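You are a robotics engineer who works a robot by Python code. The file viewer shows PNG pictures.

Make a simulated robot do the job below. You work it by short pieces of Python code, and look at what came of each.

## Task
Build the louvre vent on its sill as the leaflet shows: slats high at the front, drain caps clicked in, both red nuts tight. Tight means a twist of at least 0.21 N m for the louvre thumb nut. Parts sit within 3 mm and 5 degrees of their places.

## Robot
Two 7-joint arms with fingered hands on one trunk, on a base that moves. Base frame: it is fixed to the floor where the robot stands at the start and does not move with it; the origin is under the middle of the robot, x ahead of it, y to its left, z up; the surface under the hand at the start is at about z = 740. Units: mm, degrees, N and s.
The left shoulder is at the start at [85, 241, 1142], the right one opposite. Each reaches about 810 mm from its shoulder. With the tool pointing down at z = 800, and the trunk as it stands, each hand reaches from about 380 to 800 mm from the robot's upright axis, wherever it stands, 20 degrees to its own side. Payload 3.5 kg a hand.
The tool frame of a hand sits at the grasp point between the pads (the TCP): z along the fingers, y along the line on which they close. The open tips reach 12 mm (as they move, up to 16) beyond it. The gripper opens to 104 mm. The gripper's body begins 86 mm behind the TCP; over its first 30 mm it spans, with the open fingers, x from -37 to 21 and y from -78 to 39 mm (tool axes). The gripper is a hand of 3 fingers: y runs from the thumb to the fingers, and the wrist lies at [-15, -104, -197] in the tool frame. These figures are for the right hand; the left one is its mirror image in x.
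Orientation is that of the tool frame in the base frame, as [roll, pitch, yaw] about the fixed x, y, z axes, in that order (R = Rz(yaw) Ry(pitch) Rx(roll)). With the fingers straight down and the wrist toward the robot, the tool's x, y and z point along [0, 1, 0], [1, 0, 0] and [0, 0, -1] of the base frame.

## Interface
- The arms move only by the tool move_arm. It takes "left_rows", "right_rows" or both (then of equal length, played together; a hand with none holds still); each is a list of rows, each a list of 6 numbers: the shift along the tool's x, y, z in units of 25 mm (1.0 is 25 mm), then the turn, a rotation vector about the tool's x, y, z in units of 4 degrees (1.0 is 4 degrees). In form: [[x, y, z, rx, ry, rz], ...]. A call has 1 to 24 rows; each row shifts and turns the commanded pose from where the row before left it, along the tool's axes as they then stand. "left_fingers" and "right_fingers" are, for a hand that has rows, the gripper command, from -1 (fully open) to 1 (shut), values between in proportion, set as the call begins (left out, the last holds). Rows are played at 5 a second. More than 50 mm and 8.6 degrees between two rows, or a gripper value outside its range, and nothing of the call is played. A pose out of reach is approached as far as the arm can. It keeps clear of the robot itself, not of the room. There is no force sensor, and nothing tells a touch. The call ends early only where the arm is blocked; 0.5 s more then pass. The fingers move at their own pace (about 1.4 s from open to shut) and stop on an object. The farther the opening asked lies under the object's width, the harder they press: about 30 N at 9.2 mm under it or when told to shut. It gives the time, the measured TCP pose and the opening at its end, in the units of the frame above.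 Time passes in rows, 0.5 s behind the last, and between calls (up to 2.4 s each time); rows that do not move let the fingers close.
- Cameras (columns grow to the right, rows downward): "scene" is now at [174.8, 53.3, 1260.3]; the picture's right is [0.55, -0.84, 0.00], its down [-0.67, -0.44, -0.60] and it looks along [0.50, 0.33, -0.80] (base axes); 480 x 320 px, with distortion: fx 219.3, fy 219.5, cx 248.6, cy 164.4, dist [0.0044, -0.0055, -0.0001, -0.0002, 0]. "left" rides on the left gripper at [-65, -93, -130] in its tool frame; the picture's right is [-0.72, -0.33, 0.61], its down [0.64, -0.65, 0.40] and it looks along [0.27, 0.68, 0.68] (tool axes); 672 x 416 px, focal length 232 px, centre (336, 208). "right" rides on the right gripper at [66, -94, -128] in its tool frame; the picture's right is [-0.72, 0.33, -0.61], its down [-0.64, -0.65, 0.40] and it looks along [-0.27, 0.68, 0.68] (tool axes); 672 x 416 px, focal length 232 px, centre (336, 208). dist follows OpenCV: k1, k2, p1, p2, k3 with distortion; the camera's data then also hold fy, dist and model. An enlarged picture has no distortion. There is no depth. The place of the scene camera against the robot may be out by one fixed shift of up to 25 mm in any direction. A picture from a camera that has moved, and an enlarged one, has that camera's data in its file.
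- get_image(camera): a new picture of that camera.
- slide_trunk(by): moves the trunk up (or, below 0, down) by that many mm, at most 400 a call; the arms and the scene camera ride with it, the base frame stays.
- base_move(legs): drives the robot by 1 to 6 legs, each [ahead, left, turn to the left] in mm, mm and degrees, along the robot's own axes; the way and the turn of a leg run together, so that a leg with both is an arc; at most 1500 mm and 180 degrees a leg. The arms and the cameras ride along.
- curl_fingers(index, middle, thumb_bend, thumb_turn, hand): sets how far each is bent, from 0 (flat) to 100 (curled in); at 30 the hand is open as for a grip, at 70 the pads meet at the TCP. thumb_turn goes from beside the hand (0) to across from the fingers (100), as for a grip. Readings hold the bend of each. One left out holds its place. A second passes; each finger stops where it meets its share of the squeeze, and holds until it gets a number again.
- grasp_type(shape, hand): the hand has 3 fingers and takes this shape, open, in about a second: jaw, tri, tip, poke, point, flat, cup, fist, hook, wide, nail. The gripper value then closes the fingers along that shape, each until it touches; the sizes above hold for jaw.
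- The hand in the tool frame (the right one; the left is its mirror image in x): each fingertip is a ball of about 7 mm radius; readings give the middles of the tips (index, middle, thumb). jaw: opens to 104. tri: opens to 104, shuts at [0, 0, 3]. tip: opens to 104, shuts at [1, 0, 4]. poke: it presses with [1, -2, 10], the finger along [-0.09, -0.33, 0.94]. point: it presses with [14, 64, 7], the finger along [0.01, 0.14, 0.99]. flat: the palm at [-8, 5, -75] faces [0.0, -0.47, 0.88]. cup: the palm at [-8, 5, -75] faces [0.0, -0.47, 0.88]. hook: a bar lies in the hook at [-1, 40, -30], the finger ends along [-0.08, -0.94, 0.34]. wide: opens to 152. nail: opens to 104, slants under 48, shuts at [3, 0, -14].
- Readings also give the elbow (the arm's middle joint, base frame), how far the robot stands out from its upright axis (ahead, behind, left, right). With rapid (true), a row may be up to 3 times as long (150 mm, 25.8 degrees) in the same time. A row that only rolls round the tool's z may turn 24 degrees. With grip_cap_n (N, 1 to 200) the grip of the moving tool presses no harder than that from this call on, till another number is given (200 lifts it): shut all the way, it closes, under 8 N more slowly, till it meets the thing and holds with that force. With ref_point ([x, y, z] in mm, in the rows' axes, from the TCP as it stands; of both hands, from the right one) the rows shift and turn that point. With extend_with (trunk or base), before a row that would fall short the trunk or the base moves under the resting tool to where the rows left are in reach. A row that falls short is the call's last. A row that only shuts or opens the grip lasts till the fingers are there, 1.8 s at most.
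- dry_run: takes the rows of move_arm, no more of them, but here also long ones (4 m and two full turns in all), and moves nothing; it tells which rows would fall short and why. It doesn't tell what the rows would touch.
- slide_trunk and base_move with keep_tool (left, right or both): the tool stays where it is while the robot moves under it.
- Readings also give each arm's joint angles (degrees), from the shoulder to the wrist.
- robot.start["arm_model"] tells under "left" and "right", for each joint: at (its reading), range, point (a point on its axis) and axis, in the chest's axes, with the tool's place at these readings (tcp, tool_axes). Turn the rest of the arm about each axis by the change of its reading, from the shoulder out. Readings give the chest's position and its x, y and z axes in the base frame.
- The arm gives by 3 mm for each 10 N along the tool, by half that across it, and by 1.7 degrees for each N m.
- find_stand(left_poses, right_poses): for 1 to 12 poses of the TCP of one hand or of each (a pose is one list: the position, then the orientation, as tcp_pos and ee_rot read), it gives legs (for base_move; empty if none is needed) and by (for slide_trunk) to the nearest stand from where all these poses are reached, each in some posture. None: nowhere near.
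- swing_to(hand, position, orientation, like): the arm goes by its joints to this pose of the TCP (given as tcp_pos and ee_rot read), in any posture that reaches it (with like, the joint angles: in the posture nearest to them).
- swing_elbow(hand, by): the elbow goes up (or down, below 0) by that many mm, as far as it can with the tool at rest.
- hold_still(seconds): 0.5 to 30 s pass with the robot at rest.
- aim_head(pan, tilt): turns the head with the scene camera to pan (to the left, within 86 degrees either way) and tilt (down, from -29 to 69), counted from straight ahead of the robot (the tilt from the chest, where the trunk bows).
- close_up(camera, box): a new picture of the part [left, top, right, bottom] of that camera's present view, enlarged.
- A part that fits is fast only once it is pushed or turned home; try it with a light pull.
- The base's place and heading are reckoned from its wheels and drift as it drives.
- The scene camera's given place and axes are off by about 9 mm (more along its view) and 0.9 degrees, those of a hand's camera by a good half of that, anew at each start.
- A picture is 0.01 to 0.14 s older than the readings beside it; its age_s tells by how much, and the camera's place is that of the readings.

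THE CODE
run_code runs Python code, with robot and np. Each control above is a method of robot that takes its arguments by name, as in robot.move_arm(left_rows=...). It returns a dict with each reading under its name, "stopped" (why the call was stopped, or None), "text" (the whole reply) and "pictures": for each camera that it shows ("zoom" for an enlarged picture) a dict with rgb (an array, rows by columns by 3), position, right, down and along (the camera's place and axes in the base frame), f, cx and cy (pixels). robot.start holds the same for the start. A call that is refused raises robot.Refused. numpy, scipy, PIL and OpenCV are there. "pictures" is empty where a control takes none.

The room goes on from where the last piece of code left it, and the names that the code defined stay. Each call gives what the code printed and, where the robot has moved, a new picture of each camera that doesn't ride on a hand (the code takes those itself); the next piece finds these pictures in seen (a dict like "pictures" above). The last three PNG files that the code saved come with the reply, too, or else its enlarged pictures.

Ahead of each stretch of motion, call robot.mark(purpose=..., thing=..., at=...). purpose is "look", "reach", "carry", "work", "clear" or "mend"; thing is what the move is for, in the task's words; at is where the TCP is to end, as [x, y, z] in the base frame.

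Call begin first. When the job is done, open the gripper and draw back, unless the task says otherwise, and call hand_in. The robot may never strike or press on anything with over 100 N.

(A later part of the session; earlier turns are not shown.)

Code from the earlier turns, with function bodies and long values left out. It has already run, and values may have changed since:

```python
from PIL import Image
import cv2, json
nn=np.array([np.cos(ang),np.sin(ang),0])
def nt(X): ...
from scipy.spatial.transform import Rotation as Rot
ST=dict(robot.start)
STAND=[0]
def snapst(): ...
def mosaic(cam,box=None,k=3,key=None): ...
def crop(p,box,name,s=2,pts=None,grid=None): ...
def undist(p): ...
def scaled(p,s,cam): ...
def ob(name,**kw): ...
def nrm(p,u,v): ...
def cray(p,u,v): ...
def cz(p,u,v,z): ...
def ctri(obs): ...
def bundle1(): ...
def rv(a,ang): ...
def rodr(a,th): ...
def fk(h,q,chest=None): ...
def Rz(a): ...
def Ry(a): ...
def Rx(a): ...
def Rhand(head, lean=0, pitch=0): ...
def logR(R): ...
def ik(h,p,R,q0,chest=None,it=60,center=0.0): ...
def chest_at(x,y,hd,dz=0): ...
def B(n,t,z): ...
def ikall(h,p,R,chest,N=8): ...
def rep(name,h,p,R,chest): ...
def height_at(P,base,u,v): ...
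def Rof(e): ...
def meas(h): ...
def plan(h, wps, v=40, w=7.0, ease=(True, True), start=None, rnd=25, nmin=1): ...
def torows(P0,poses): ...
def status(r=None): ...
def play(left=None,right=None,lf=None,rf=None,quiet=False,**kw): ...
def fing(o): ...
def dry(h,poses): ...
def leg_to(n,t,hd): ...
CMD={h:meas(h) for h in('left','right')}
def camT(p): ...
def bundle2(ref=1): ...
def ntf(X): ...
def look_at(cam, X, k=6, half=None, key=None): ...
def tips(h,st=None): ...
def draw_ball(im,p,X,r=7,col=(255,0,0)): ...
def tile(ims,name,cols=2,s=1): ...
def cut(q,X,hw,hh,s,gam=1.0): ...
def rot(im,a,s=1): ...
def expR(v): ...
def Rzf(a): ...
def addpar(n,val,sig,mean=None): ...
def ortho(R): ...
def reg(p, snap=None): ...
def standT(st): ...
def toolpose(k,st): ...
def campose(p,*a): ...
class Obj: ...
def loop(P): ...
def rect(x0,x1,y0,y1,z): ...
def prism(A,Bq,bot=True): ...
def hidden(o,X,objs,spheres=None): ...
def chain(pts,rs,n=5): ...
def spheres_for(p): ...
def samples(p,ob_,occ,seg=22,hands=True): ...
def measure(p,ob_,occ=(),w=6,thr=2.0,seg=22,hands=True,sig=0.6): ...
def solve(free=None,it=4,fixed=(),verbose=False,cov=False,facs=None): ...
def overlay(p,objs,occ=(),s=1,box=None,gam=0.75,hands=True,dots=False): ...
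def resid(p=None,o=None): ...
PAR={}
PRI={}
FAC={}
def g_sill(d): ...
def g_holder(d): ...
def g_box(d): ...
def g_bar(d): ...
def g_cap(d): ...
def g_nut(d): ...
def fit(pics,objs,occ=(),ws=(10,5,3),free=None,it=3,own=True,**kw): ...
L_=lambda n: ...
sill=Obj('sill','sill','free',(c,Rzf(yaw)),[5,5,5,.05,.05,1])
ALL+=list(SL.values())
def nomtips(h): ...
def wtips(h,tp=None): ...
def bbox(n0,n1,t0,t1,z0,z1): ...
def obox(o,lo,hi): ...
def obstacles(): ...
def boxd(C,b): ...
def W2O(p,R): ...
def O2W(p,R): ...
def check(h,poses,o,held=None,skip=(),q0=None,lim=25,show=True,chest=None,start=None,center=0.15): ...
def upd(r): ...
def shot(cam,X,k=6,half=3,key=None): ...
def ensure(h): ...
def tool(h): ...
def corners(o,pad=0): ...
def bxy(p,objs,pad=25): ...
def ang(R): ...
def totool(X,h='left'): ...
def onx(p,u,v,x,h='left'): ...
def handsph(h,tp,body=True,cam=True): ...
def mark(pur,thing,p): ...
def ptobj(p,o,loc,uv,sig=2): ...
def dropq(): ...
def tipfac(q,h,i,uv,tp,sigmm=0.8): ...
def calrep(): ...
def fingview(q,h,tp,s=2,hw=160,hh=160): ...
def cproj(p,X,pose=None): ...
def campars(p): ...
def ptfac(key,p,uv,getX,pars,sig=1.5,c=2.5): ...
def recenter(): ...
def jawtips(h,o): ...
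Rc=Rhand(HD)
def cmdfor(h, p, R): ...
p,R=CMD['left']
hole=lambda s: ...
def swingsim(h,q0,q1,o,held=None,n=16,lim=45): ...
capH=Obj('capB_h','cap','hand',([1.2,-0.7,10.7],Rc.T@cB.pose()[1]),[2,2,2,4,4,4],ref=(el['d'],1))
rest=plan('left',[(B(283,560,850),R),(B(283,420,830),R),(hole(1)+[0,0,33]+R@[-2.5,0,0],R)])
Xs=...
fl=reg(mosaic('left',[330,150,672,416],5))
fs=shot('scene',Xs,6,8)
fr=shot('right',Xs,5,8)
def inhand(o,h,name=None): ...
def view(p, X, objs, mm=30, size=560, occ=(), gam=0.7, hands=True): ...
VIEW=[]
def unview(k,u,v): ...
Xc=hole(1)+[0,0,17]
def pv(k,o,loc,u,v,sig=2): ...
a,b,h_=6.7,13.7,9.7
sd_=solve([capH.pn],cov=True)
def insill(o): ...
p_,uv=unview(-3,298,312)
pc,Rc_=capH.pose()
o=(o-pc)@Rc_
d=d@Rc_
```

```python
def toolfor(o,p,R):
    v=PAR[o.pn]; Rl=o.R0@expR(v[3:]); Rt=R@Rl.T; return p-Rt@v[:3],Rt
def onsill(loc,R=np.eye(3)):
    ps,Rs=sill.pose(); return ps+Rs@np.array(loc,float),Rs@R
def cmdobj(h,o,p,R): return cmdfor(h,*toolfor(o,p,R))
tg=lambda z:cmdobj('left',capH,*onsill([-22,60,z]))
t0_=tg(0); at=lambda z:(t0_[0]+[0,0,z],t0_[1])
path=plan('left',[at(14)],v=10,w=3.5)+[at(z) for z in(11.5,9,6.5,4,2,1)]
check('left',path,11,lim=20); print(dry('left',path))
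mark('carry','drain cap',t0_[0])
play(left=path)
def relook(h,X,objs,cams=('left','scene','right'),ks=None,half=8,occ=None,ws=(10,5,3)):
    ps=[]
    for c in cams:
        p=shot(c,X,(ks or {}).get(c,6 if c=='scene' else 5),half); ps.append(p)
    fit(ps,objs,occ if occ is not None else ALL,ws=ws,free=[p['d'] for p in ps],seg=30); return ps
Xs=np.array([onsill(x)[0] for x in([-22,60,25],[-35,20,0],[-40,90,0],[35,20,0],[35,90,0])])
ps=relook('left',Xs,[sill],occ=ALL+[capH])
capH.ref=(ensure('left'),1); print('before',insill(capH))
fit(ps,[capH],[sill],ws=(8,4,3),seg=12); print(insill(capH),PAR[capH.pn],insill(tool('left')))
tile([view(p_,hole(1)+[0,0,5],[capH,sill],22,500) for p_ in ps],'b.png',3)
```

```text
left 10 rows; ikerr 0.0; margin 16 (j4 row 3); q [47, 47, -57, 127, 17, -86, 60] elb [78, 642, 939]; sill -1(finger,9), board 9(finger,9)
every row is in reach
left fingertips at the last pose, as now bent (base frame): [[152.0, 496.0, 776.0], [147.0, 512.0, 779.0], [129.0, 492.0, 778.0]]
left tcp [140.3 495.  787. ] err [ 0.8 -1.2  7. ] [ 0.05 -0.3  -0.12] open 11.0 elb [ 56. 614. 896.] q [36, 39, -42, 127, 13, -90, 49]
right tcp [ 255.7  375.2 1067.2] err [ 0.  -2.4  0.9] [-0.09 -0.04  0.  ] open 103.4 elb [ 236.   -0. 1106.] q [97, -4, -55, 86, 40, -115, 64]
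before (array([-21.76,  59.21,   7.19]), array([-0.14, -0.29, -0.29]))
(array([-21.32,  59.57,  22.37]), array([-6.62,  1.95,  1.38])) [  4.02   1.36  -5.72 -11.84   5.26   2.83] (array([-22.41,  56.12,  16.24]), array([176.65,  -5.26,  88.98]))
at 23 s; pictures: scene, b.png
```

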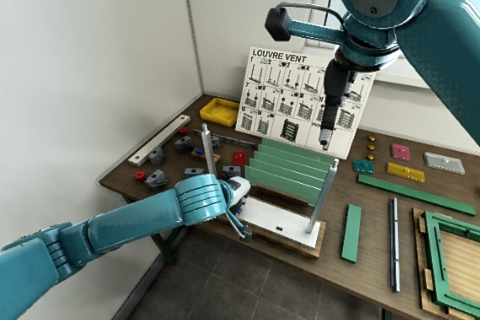

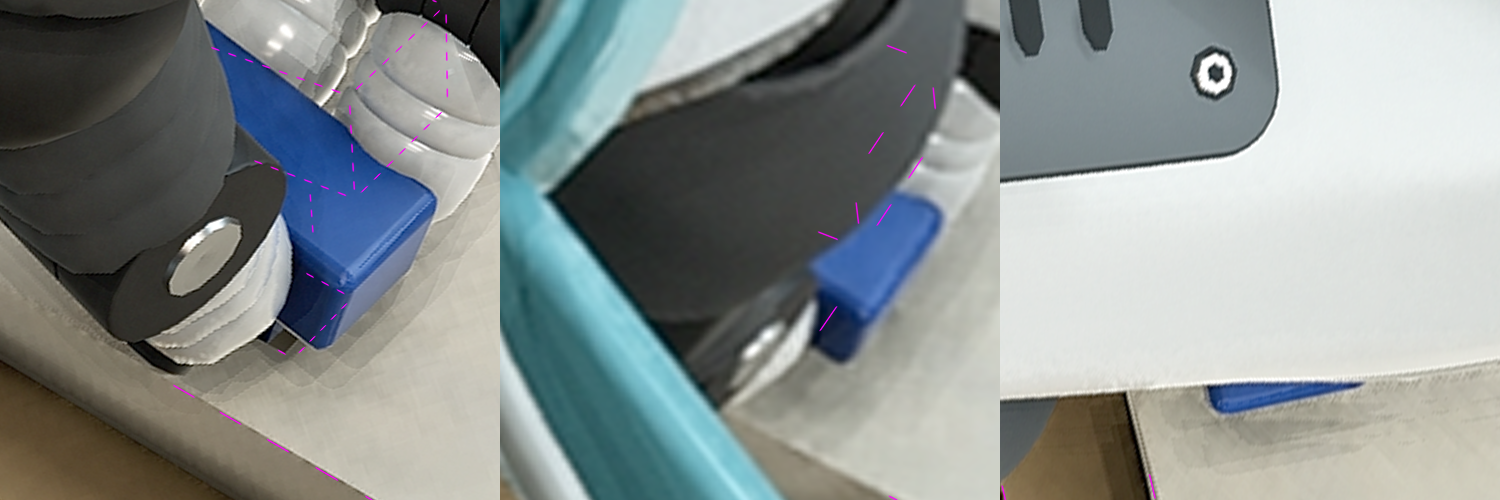

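```python
def dropobj(o):
    for k in [k for k,f in FAC.items() if o.pn in f['pars']]: FAC.pop(k)
def rehand(o,h):
    dropobj(o); o.ref=(ensure(h),STAND[0]); PRI[o.pn]=(PAR[o.pn].copy(),PRI[o.pn][1])
dropq(); PAR[capH.pn][:]=[2.25,.05,9.3,-5.4,3.1,1]; rehand(capH,'left'); PRI[capH.pn]=(PAR[capH.pn].copy(),np.array([3,3,3,15,15,8.]))
ps=relook('left',Xs,[sill],occ=ALL+[capH],ks={'left':6,'right':6})
tile([view(p_,onsill([-22,53,8])[0],[sill],16,700,hands=False,gam=.55) for p_ in ps[:2]],'b.png',2)
print(insill(tool('left')),ST['left_fingertips'])
```

```text
(array([-22.25,  56.16,  16.11]), array([176.64,  -5.28,  88.93])) [[-3.7, 10.7, 3.3], [11.5, 11.8, 3.5], [1.0, -10.7, 1.8]]
at 23 s; pictures: b.png
```

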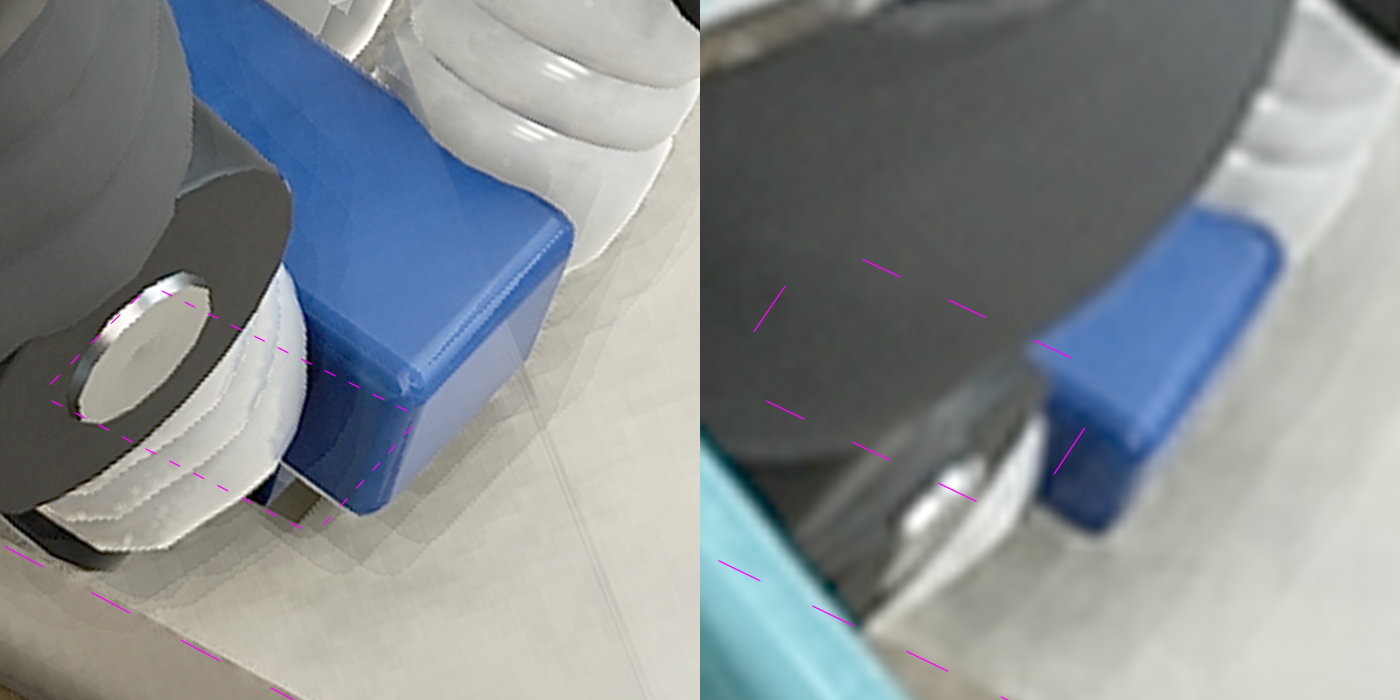

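```python
for k,loc,u,v in[(-2,(-a,-b,h_),412,388),(-2,(a,-b,h_),570,218),(-2,(-a,-b,.3),372,517),(-2,(a,-b,.3),528,360),(-1,(-a,-b,h_),435,448),(-1,(a,-b,h_),582,243),(-1,(-a,-b,.3),402,535)]: pv(k,capH,loc,u,v)
solve([capH.pn],it=6); print(PAR[capH.pn],insill(capH))
fit(ps[:2],[capH],[sill],ws=(4,3),seg=12); sd_=solve([capH.pn],cov=True); print(PAR[capH.pn],sd_,insill(capH))
pc,Rc_=capH.pose(); print('stem corners',[((pc+Rc_@np.array(x)-sill.pose()[0])@sill.pose()[1]).round(1).tolist() for x in([-4.3,-7.8,-7.4],[4.3,-7.8,-7.4],[-4.3,7.8,-7.4],[4.3,7.8,-7.4])])
tile([view(p_,onsill([-22,53,8])[0],[capH],16,600,hands=False,gam=.55) for p_ in ps[:2]],'b.png',2)
```

```text
[ 3.65 -0.97  8.13  4.55  7.68  1.12] (array([-22.66,  60.56,   8.3 ]), array([9.86, 4.11, 0.68]))
[ 3.37 -1.5   7.05  5.91  6.91  2.49] {'o_capB_h': array([0.29, 0.49, 0.82, 0.42, 0.5 , 0.34])} (array([-23.26,  60.19,   9.33]), array([11.2 ,  3.13,  2.01]))
stem corners [[-27.8, 53.8, 0.8], [-19.2, 54.1, 0.3], [-28.2, 69.1, 3.8], [-19.6, 69.4, 3.4]]
at 23 s; pictures: b.png
```

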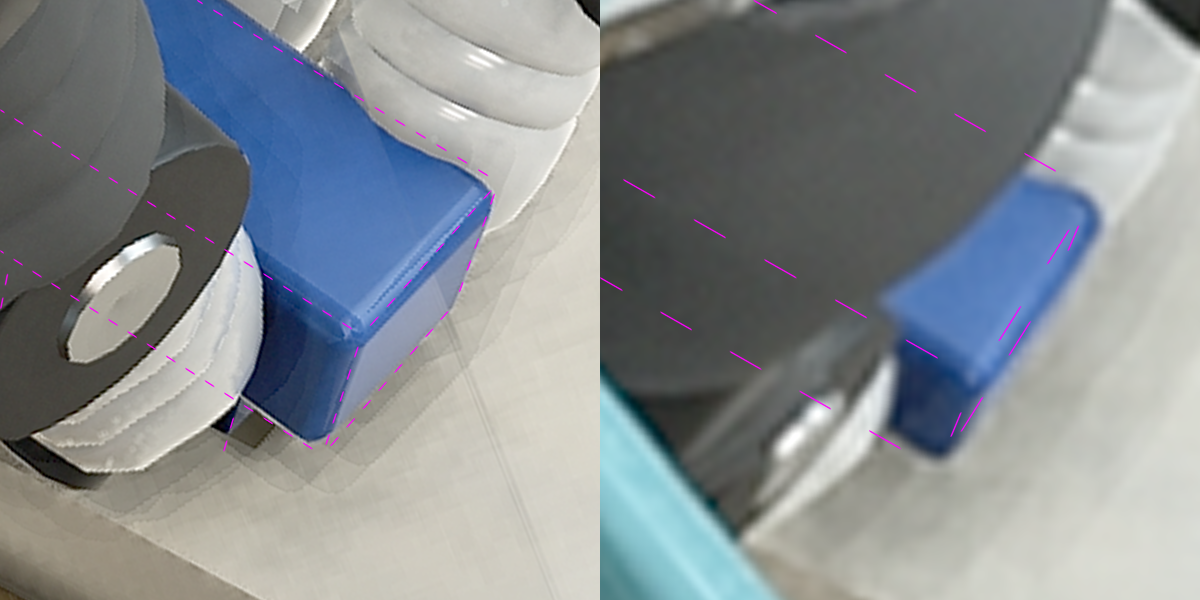

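```python
PAR[capH.pn][:]=[3.5,-1.2,7.8,5.3,7.2,1.8]
pT,RT=toolfor(capH,*onsill([-22,60,15]))
mark('mend','drain cap',pT)
p,R=CMD['left']
path=[(p+[0,0,5],R),(p+[0,0,10],R)]+plan('left',[(pT,RT)],v=6,w=4,start=(p+[0,0,10],R))
check('left',path[1:],11,lim=25)
play(left=path); print(ST['left_fingertips'])
rehand(capH,'left')
ps=relook('left',Xs,[sill],occ=ALL+[capH],ks={'left':6,'right':6})
print(insill(capH),insill(tool('left')))
tile([view(p_,onsill([-22,55,14])[0],[capH,sill],20,500,hands=False,gam=.55) for p_ in ps],'b.png',3)
```

```text
left 6 rows; ikerr 0.0; margin 15 (j4 row 5); q [36, 51, -45, 129, 19, -73, 60] elb [39, 660, 934]; sill 4(finger,0), board 14(finger,0)
left tcp [141.2 496.4 794.5] err [ 0.7 -0.2  1.5] [ 0.08 -0.21  0.22] open 10.3 elb [ 26. 645. 907.] q [29, 46, -36, 130, 18, -76, 53]
right tcp [ 255.4  376.2 1067.3] err [-0.3 -1.4  1. ] [-0.09 -0.04  0.  ] open 103.4 elb [ 234.    1. 1105.] q [98, -4, -54, 86, 40, -115, 64]
[[-3.7, 10.7, 3.3], [12.0, 13.5, 3.4], [1.0, -10.7, 1.8]]
(array([-21.5 ,  60.44,  14.4 ]), array([ 0.03, -0.15,  0.1 ])) (array([-21.41,  57.66,  22.57]), array([172.56,   5.15,  88.01]))
at 25 s; pictures: scene, b.png
```

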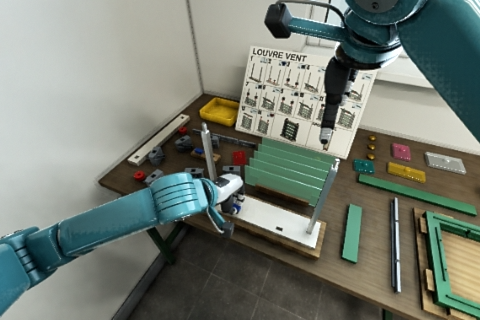

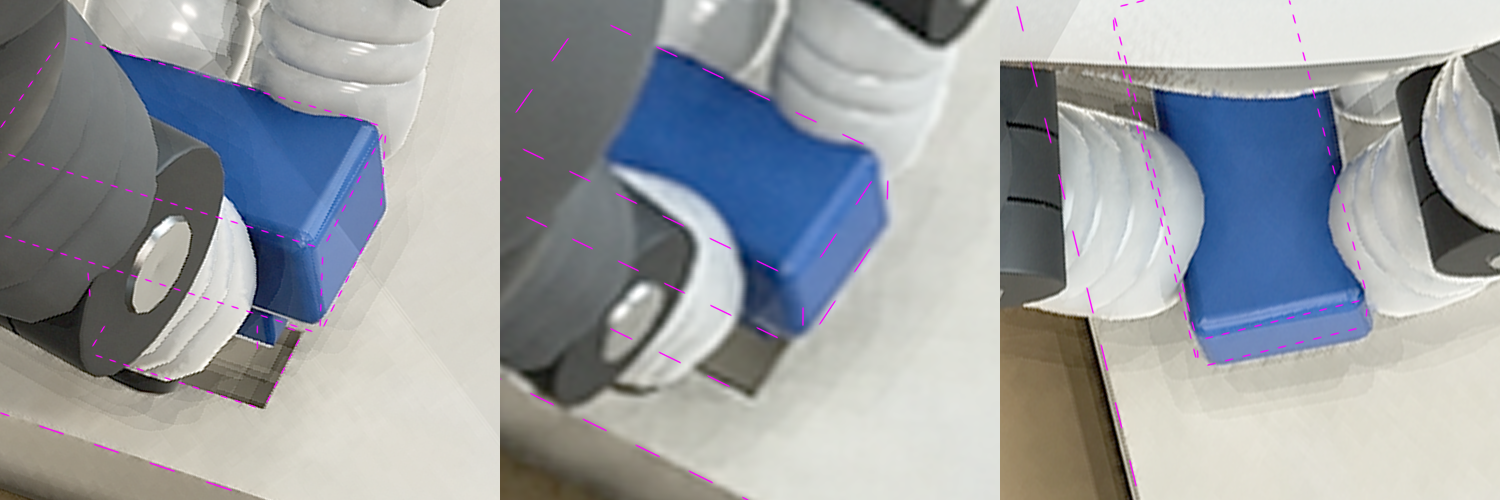

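```python
a,b,h_=6.7,13.7,9.7
for k,loc,u,v in[(-3,(-a,-b,h_),304,243),(-3,(a,-b,h_),377,124),(-3,(-a,-b,.3),318,325),(-3,(a,-b,.3),387,210),(-2,(-a,-b,h_),287,271),(-2,(a,-b,h_),377,152),(-2,(-a,-b,.3),302,336),(-2,(a,-b,.3),390,222),(-1,(-a,-b,h_),197,326),(-1,(a,-b,h_),363,293),(-1,(-a,-b,.3),209,366),(-1,(a,-b,.3),371,334)]: pv(k,capH,loc,u,v,1.5)
pS,uvS=unview(-3,274,346)
solve([capH.pn],it=6); print(PAR[capH.pn],insill(capH))
fit(ps,[capH],[sill],ws=(3,),seg=12); sd_=solve([capH.pn],cov=True); print(PAR[capH.pn],sd_,insill(capH))
o,d=cray(pS,*uvS); pc,Rc_=capH.pose(); o=(o-pc)@Rc_; d=d@Rc_
print('stem corner',[(o+d*(x-o[0])/d[0]).round(1).tolist() for x in(-4.5,-4.2,-3.5,-3)])
tile([view(ps[0],onsill([-24,53,8])[0],[],8,600,hands=False,gam=.45)]+[view(p_,onsill([-22,55,14])[0],[capH],16,600,hands=False,gam=.55) for p_ in ps],'b.png',2)
```

```text
[ 3.24 -0.07  9.91 -2.66  5.35 -1.3 ] (array([-20.11,  59.96,  12.49]), array([-7.69, -2.25, -3.27]))
[ 3.27 -0.06  9.8  -2.74  4.74 -1.44] {'o_capB_h': array([0.06, 0.07, 0.18, 0.4 , 0.4 , 0.22])} (array([-20.13,  60.  ,  12.6 ]), array([-7.74, -2.87, -3.34]))
stem corner [[-4.5, -7.7, -6.9], [-4.2, -7.5, -7.3], [-3.5, -7.0, -8.3], [-3.0, -6.6, -9.0]]
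at 25 s; pictures: b.png
```

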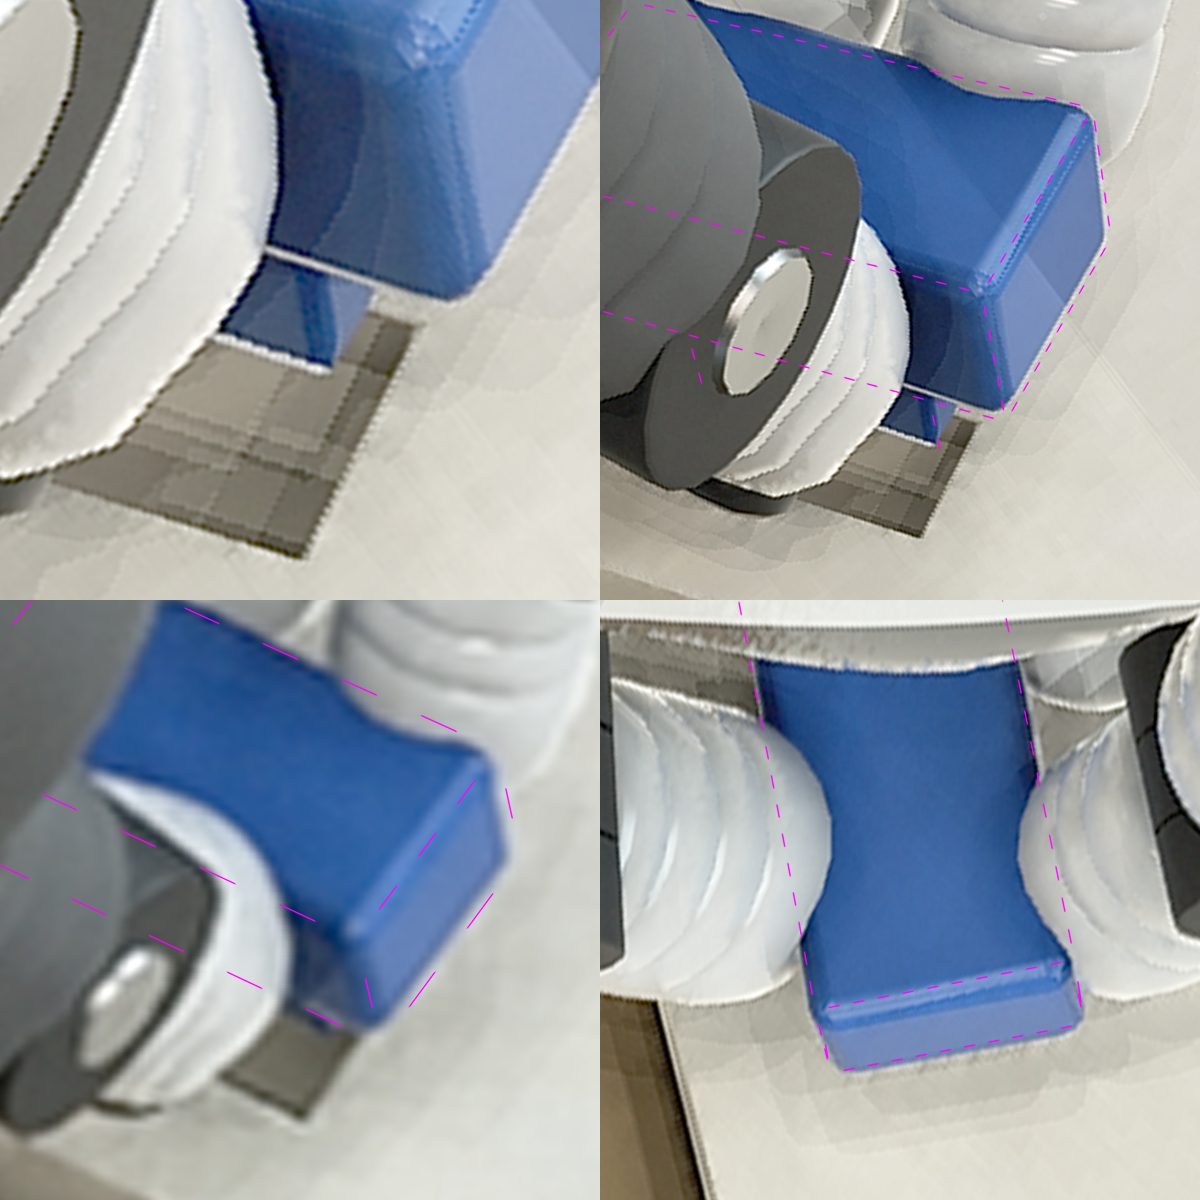

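```python
def wide(cam):
    if cam=='scene': return reg(mosaic('scene',[170,150,328,255],6))
    return reg(mosaic(cam,None,2))
def anchor(cams=('left','scene','right'),occ=(),objs=None,extra=()):
    ps=[wide(c) for c in cams]
    fit(ps+list(extra),objs or [sill],ALL+list(occ),ws=(6,3),free=[p['d'] for p in ps],seg=30); return ps
pw=anchor(occ=[capH],extra=ps); solve([capH.pn],it=4); fit(ps,[capH],[sill],ws=(3,),seg=12); print(PAR[capH.pn],insill(capH),insill(tool('left')))
g=cmdobj('left',capH,*onsill([-22,60,10.8]))
mark('carry','drain cap',g[0]-[0,0,10])
play(left=plan('left',[(g[0]+[0,0,1],g[1]),g],v=4,w=3.5))
dropq(); rehand(capH,'left')
def capsee(o,s):
    Xs=np.array([onsill(x)[0] for x in([-22,60*s,25],[-35,60*s-20,0],[-35,60*s+20,0],[-5,60*s,0])])
    ps=[shot(c,Xs,6,5) for c in('left','scene','right')]; anchor(occ=[o],extra=ps); return ps
ps=capsee(capH,1); print('pred',insill(capH))
fit(ps,[capH],[sill],ws=(5,3),seg=12); print(PAR[capH.pn],insill(capH))
tile([view(ps[0],onsill([-24,53,4])[0],[sill],8,600,hands=False,gam=.45)]+[view(p_,onsill([-22,55,12])[0],[capH],16,600,hands=False,gam=.55) for p_ in ps],'b.png',2)
```

```text
[ 3.39  0.    9.75 -2.18  4.56 -1.22] (array([-20.13,  60.07,  12.8 ]), array([-7.12, -3.03, -3.31])) (array([-21.49,  57.6 ,  22.73]), array([172.55,   5.06,  87.79]))
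left tcp [138.8 495.1 790.8] err [-1.2  0.2  0.2] [ 0.05  0.16 -0.07] open 10.3 elb [ 53. 619. 896.] q [34, 40, -41, 129, 13, -89, 52]
right tcp [ 255.6  376.4 1066.9] err [-0.1 -1.2  0.6] [-0.09 -0.04  0.  ] open 103.4 elb [ 234.    1. 1105.] q [98, -4, -54, 86, 40, -115, 64]
pred (array([-21.33,  61.3 ,   9.71]), array([0.12, 0.15, 0.25]))
[ 3.11 -0.65  9.44 -3.49  6.91  0.2 ] (array([-21.99,  61.  ,   9.96]), array([-1.24,  2.47,  1.64]))
at 26 s; pictures: scene, b.png
```

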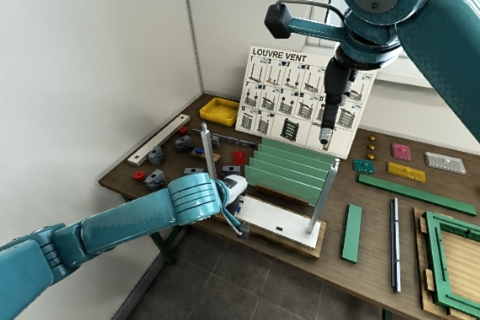

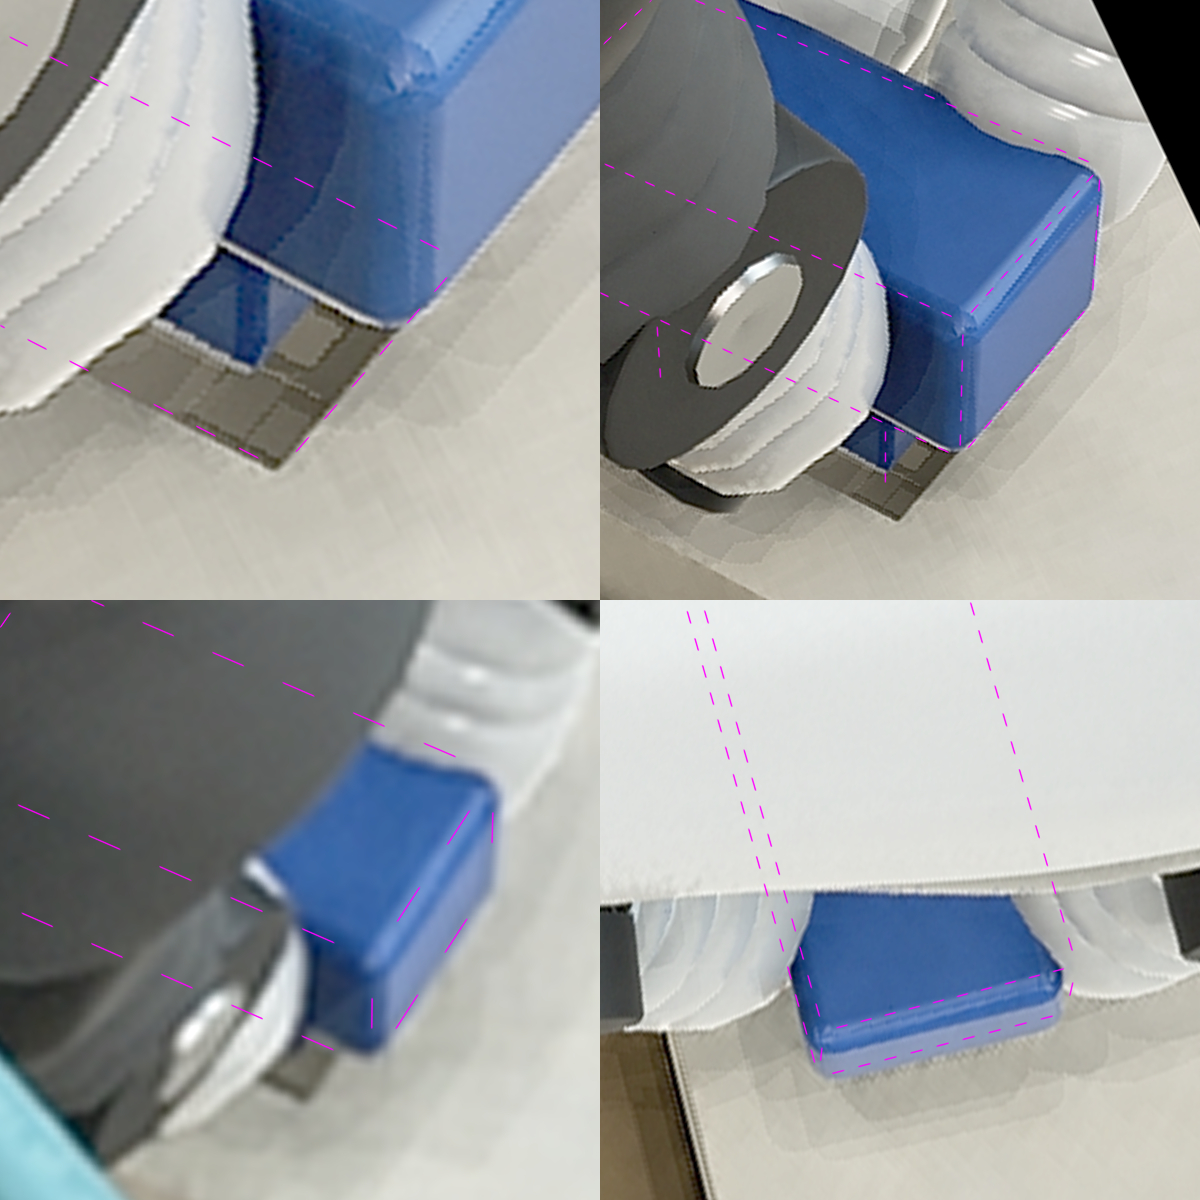

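```python
def sillray(k,u,v,z):
    p_,uv=unview(k,u,v); o,d=cray(p_,*uv); ps_,Rs=sill.pose(); o=(o-ps_)@Rs; d=d@Rs; return (o+d*(z-o[2])/d[2]).round(2)
print('stem',sillray(-4,255,368,2.9),'hole',sillray(-4,277,468,0))
Rs=sill.pose()[1]; p,R=CMD['left']; d=Rs@np.array([0.1,-1.1,0])
play(left=[(p+d,R),(p+d+[0,0,-1.5],R),(p+d+[0,0,-3],R),(p+d+[0,0,-4.5],R)])
rehand(capH,'left'); ps=capsee(capH,1); print('pred',insill(capH))
fit(ps,[capH],[sill],ws=(5,3),seg=12); print(PAR[capH.pn],insill(capH))
tile([view(ps[0],onsill([-24,53,4])[0],[sill],8,500,hands=False,gam=.45)]+[view(p_,onsill([-22,55,9])[0],[capH],16,500,hands=False,gam=.55) for p_ in ps[:2]],'b.png',3)
```

```text
stem [-25.87  53.2    2.9 ] hole [-26.43  52.13   0.  ]
left tcp [140.5 494.2 786.4] err [0.  0.3 0.2] [ 0.05  0.16 -0.07] open 10.3 elb [ 50. 622. 896.] q [34, 40, -41, 128, 12, -88, 52]
right tcp [ 255.4  376.5 1067. ] err [-0.3 -1.1  0.7] [-0.09 -0.04  0.  ] open 103.4 elb [ 234.    1. 1105.] q [98, -4, -54, 86, 40, -115, 64]
pred (array([-22.93,  58.76,   6.56]), array([-1.36,  2.47,  1.51]))
[ 3.24 -0.52  9.77 -4.99  5.79  0.71] (array([-22.78,  58.9 ,   6.24]), array([-2.88,  1.35,  1.94]))
at 27 s; pictures: scene, b.png
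```

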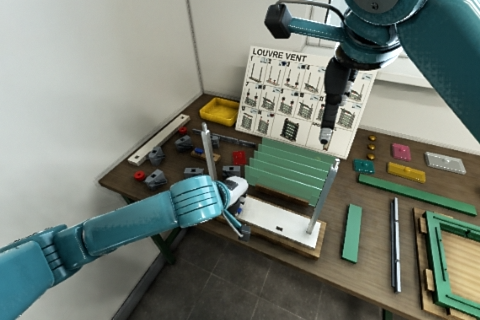

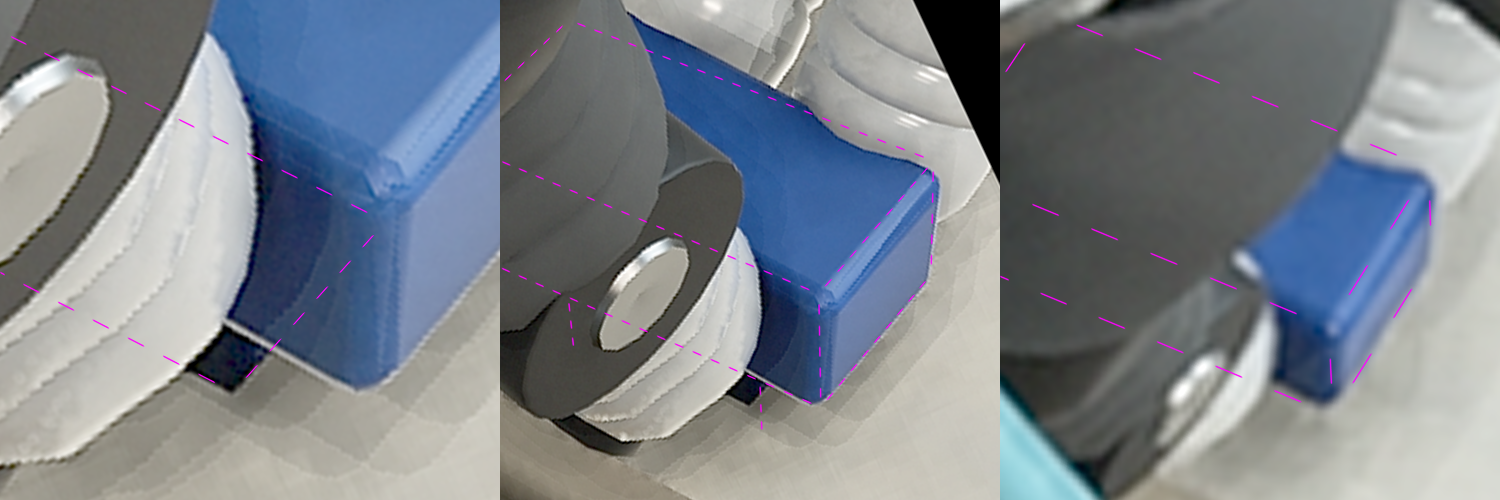

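```python
p,R=CMD['left']; d=Rs@np.array([0.4,0.6,0])
play(left=[(p+d+[0,0,-z],R) for z in(1.5,3,4.5,6)])
rehand(capH,'left'); ps=capsee(capH,1); print('pred',insill(capH),insill(tool('left')))
fit(ps,[capH],[sill],ws=(10,5,3),seg=12); print(PAR[capH.pn],insill(capH))
tile([view(ps[0],onsill([-24,53,4])[0],[sill],8,500,hands=False,gam=.45)]+[view(p_,onsill([-22,55,6])[0],[capH],16,500,hands=False,gam=.55) for p_ in ps[:2]],'b.png',3)
```

```text
left tcp [139.9 494.5 781.9] err [-0.7 -0.1  1.7] [ 0.05  0.16 -0.07] open 10.3 elb [ 48. 617. 894.] q [34, 40, -41, 128, 12, -88, 52]
right tcp [ 255.2  376.5 1067.1] err [-0.5 -1.1  0.8] [-0.09 -0.04  0.  ] open 103.4 elb [ 234.    1. 1105.] q [98, -4, -54, 86, 40, -115, 64]
pred (array([-22.7,  59.5,   1.6]), array([-2.95,  1.32,  1.93])) (array([-22.85,  55.91,  11.26]), array([175.53,  -2.05,  91.48]))
[ 3.03  0.64  9.7  -6.59  2.11 -1.4 ] (array([-21.54,  59.31,   1.75]), array([-4.45, -2.4 , -0.18]))
at 28 s; pictures: scene, b.png
```

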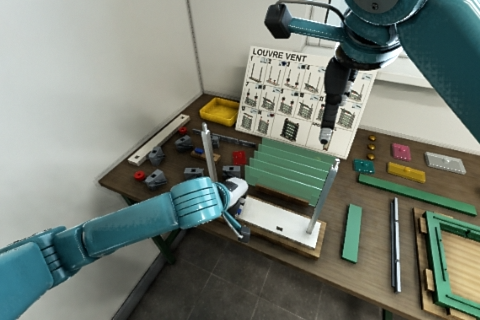

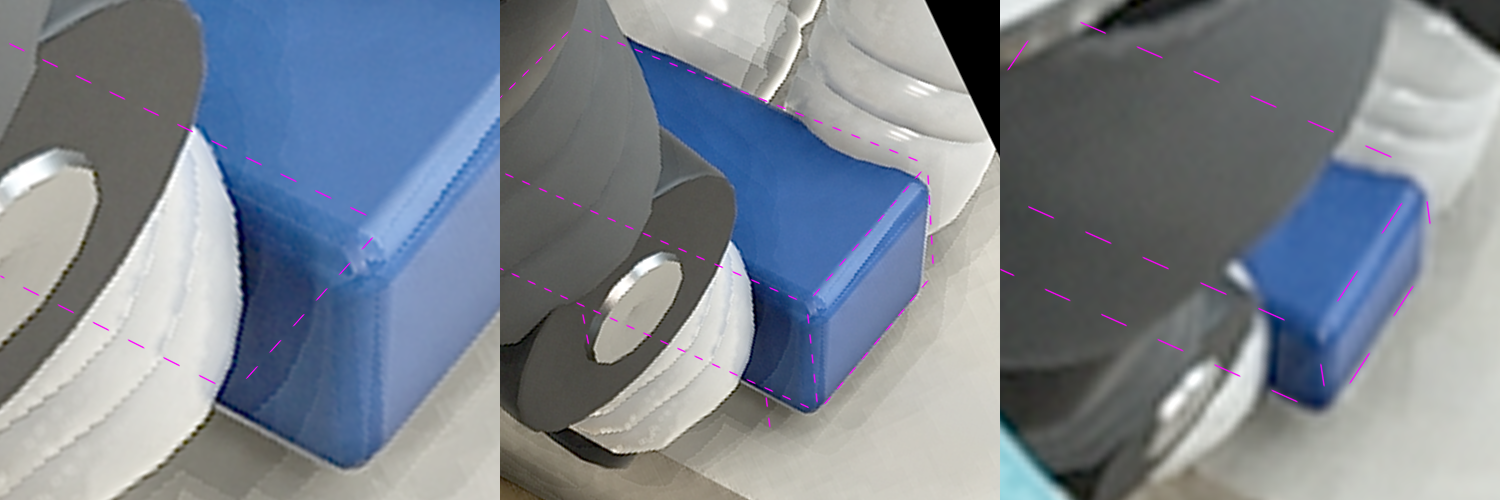

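```python
def letgo(h,o,rows,n0=2,**kw):
    return play(**{h:[CMD[h]]*n0+rows,h[0]+'f':fing(o)},**kw)
p,R=CMD['left']
gP=cmdfor('left',onsill([-22,60,21])[0]-Rc@np.array([2.5,7,0]),Rc); gP=(gP[0]+[0,0,1.2],gP[1])
mark('work','drain cap',gP[0])
letgo('left',21,[(p+[0,0,6],R),(p+[0,0,14],R),(p+[0,0,19],gP[1])],quiet=True)
play(left=[(gP[0]*.5+CMD['left'][0]*.5+[0,0,4],gP[1]),(gP[0]+[0,0,7],gP[1]),(gP[0]+[0,0,5],gP[1])]+[(gP[0]+[0,0,z],gP[1]) for z in(2,-1,-4,-7,-9)],lf=1,grip_cap_n=30); print(ST['left_fingertips'])
cap1=Obj('cap1','cap','on',([-22,60,0.5],np.eye(3)),[.4,.4,3,1,1,1],ref='sill')
ps=capsee(cap1,1); print(insill(tool('left')))
fit(ps,[cap1],[sill],ws=(8,4,3),seg=12); print(PAR[cap1.pn])
tile([view(p_,onsill([-22,57,6])[0],[cap1],18,500,hands=False,gam=.55) for p_ in ps],'b.png',3)
```

```text
left tcp [135.6 494.9 791.8] err [1.3 1.2 9.7] [ 0.44 -0.93  0.1 ] open 0.0 elb [ 54. 621. 899.] q [35, 41, -38, 128, 20, -88, 50]
right tcp [ 255.4  376.8 1066.4] err [-0.3 -0.8  0.1] [-0.09 -0.04  0.  ] open 103.4 elb [ 234.    1. 1105.] q [98, -4, -54, 86, 40, -115, 64]
[[-7.0, 2.3, 2.6], [12.2, 0.0, 2.4], [0.1, 2.2, 0.8]]
(array([-25.6 ,  56.99,  20.9 ]), array([178.97,   0.06,  90.07]))
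[-22.01  59.89   1.32   0.18  -0.75  -0.71]
at 33 s; pictures: scene, b.png
```

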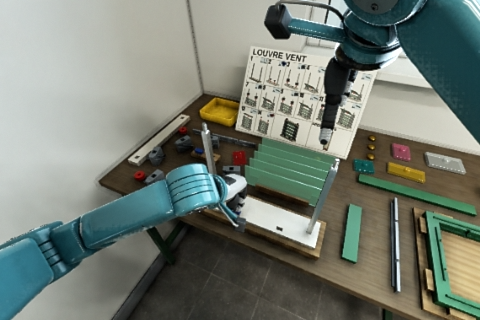

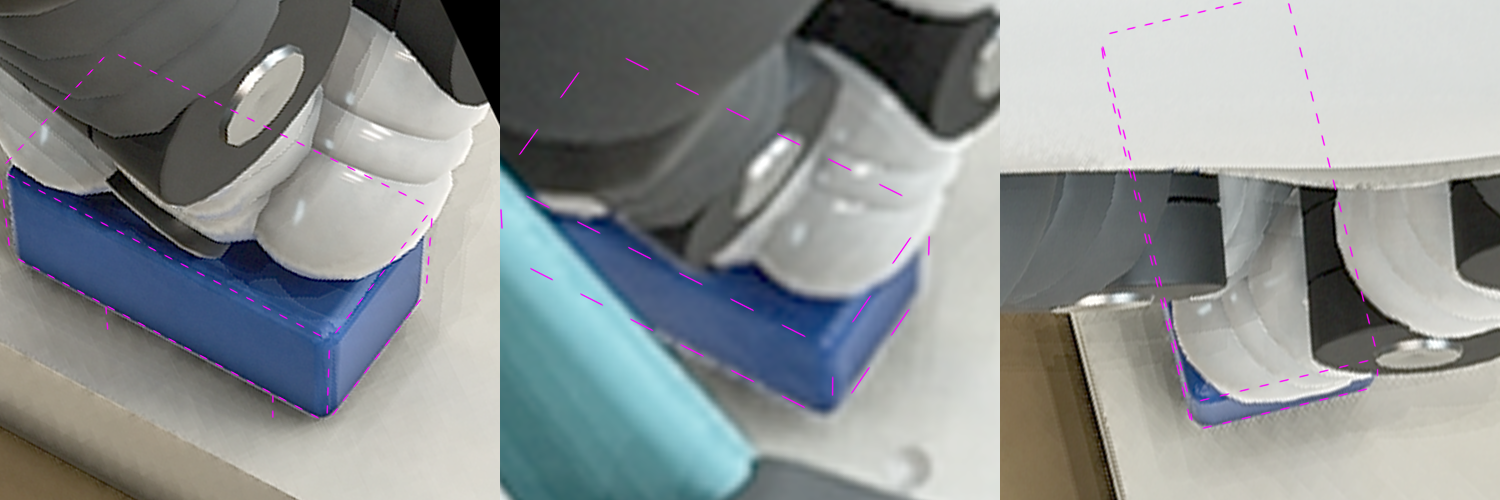

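```python
p,R=CMD['left']; v0=view(ps[0],onsill([-22,57,6])[0],[],18,600,gam=.55)
play(left=[(p-[0,0,2.5],R),(p-[0,0,5],R)]); print(ST['left_fingertips'])
dropobj(cap1); ps=capsee(cap1,1); print(insill(tool('left')))
fit(ps,[cap1],[sill],ws=(8,4,3),seg=12); print(PAR[cap1.pn])
tile([v0,view(ps[0],onsill([-22,57,6])[0],[],18,600,gam=.55)],'b.png',2)
```

```text
left tcp [137.9 492.8 791.5] err [ 3.6 -0.9 14.4] [ 0.28 -1.33 -0.09] open 0.0 elb [ 52. 623. 901.] q [34, 41, -38, 128, 19, -88, 50]
right tcp [ 255.6  376.4 1065.8] err [-0.1 -1.2 -0.5] [-0.09 -0.04  0.  ] open 103.4 elb [ 234.    1. 1105.] q [98, -4, -54, 86, 40, -115, 64]
[[-5.3, 3.0, 1.8], [12.2, 0.0, 2.4], [1.9, 2.8, 1.1]]
(array([-25.24,  55.75,  20.51]), array([178.65,   0.31,  89.95]))
[-21.7   59.95   1.01  -0.09  -0.85  -0.79]
at 34 s; pictures: scene, b.png
```

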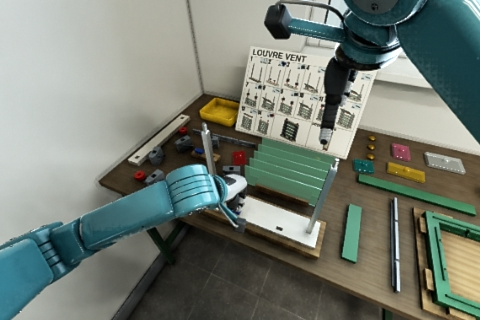

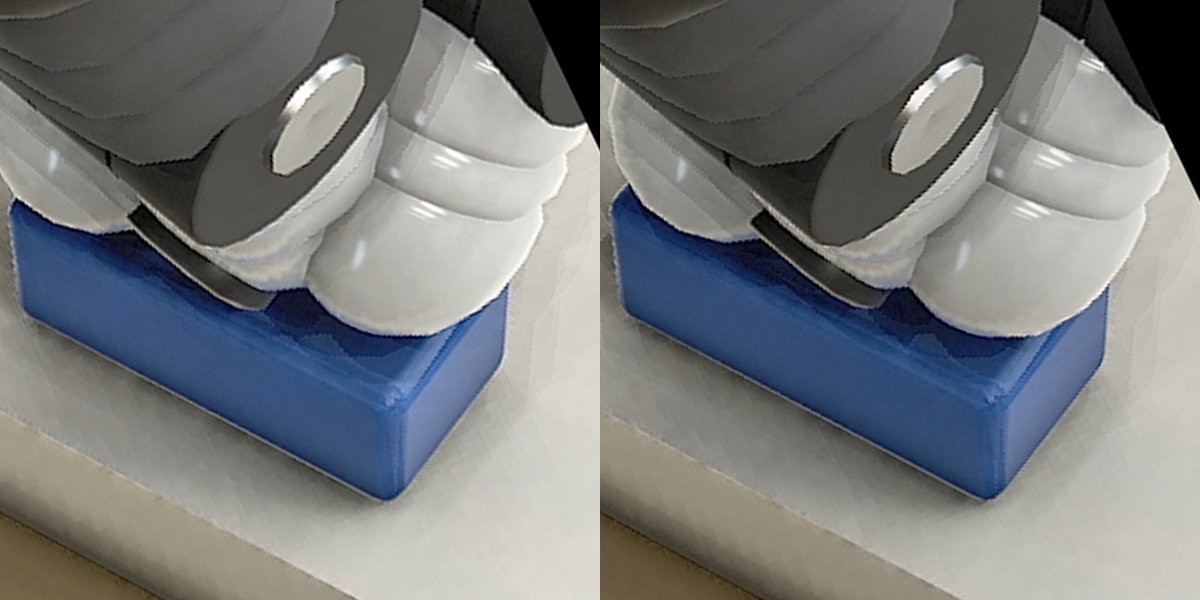

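```python
def lightpull(o,s):
    gq=onsill([-22,60*s,0])[0]-Rc@np.array([1.5,0,0]); gq=W2O(gq,Rc)[0]; p,R=CMD['left']; Ro=W2O(gq,Rc)[1]
    top=p.copy(); top[2]=gq[2]
    mark('work','drain cap',gq+[0,0,11])
    play(left=[(top+[0,0,14],R),(top+[0,0,21],R),(top+[0,0,26],Ro)],quiet=True)
    play(left=[(gq+[0,0,27],Ro),(gq+[0,0,26],Ro),(gq+[0,0,21],Ro),(gq+[0,0,15],Ro),(gq+[0,0,11.3],Ro)],lf=fing(23),quiet=True)
    play(left=[CMD['left']]*3,lf=1,grip_cap_n=3)
    play(left=[(gq+[0,0,z],Ro) for z in(12.5,14,15.5,17)])
    dropobj(o); ps=capsee(o,s); print(insill(tool('left')),ST['left_fingertips'])
    fit(ps,[o],[sill],ws=(8,4,3),seg=12); print(PAR[o.pn])
    tile([view(p_,onsill([-22,60*s-3,6])[0],[o],18,500,hands=False,gam=.55) for p_ in ps],'b.png',3)
lightpull(cap1,1)
```

```text
left tcp [140.6 498.  782.5] err [0.7 0.3 1.4] [-0.01 -0.22  0.13] open 8.2 elb [ 52. 620. 899.] q [34, 40, -38, 126, 20, -87, 49]
right tcp [ 255.9  377.5 1065.3] err [ 0.2 -0.1 -1. ] [-0.09 -0.04  0.  ] open 103.4 elb [ 234.    1. 1105.] q [98, -4, -54, 86, 40, -115, 64]
left tcp [138.8 497.6 784.8] err [-1.1 -0.1 -2. ] [ 0.22 -0.01  0.13] open 8.6 elb [ 49. 622. 895.] q [35, 40, -38, 126, 20, -88, 49]
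right tcp [ 257.1  376.8 1064.1] err [ 1.4 -0.8 -2.2] [-0.09 -0.04  0.  ] open 103.4 elb [ 234.    1. 1105.] q [98, -4, -54, 86, 40, -115, 64]
(array([-22.26,  59.09,  13.7 ]), array([179.83,  -0.15,  90.01])) [[-6.1, 12.1, 4.8], [12.1, 11.8, 3.5], [-0.5, -14.1, 2.5]]
[-21.92  60.15   1.01  -0.6    0.95  -0.69]
at 39 s; pictures: scene, b.png
```

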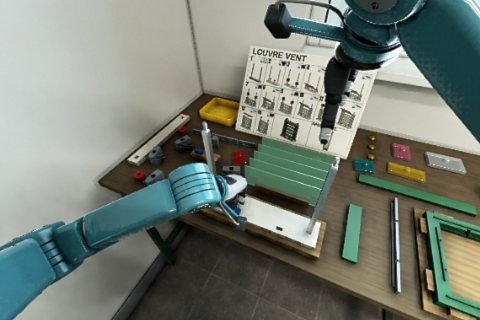

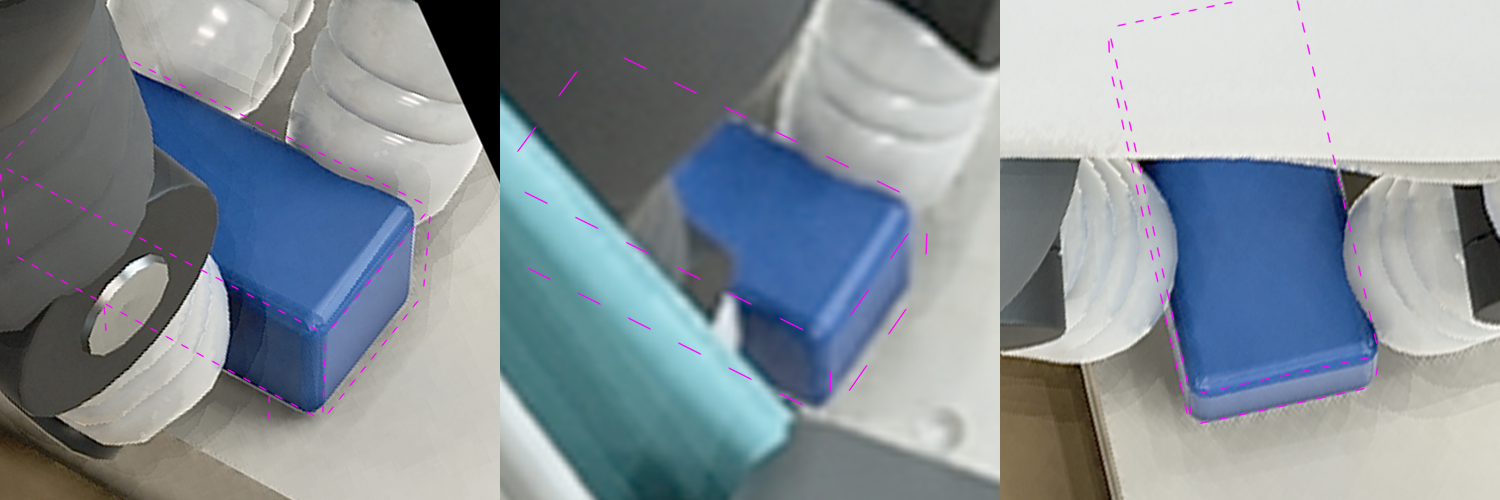

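```python
p,R=CMD['left']
mark('clear','drain cap',p+[0,0,30])
letgo('left',26,[(p+[0,0,6],R),(p+[0,0,18],R),(p+[0,0,30]-8*nn,R)],grip_cap_n=30)
dropobj(cap1); PRI[cap1.pn]=(np.array([-22,60,.5,0,0,0]),np.array([1,1,3,3,3,3.]))
ps=capsee(cap1,1); fit(ps,[cap1],[sill],ws=(8,4,3),seg=12); print(PAR[cap1.pn],resid(o='cap1'))
tile([view(p_,onsill([-22,60,6])[0],[cap1],20,500,hands=False,gam=.55) for p_ in ps],'b.png',3)
```

```text
left tcp [133.6 493.3 817. ] err [ 1.  -1.2  0.2] [ 0.26 -0.11  0.13] open 24.8 elb [ 65. 624. 911.] q [38, 41, -37, 131, 24, -94, 50]
right tcp [ 256.9  376.6 1064.1] err [ 1.2 -1.  -2.2] [-0.09 -0.04  0.  ] open 103.4 elb [ 234.    1. 1105.] q [98, -4, -54, 86, 40, -115, 64]
[-21.75  60.06   0.42  -1.9   -2.14  -0.59] ['left_23/cap1 n55 med0.72 in71%', 'scene_23/cap1 n1 med0.21 in100%', 'right_23/cap1 n46 med0.15 in93%']
at 42 s; pictures: scene, b.png
```

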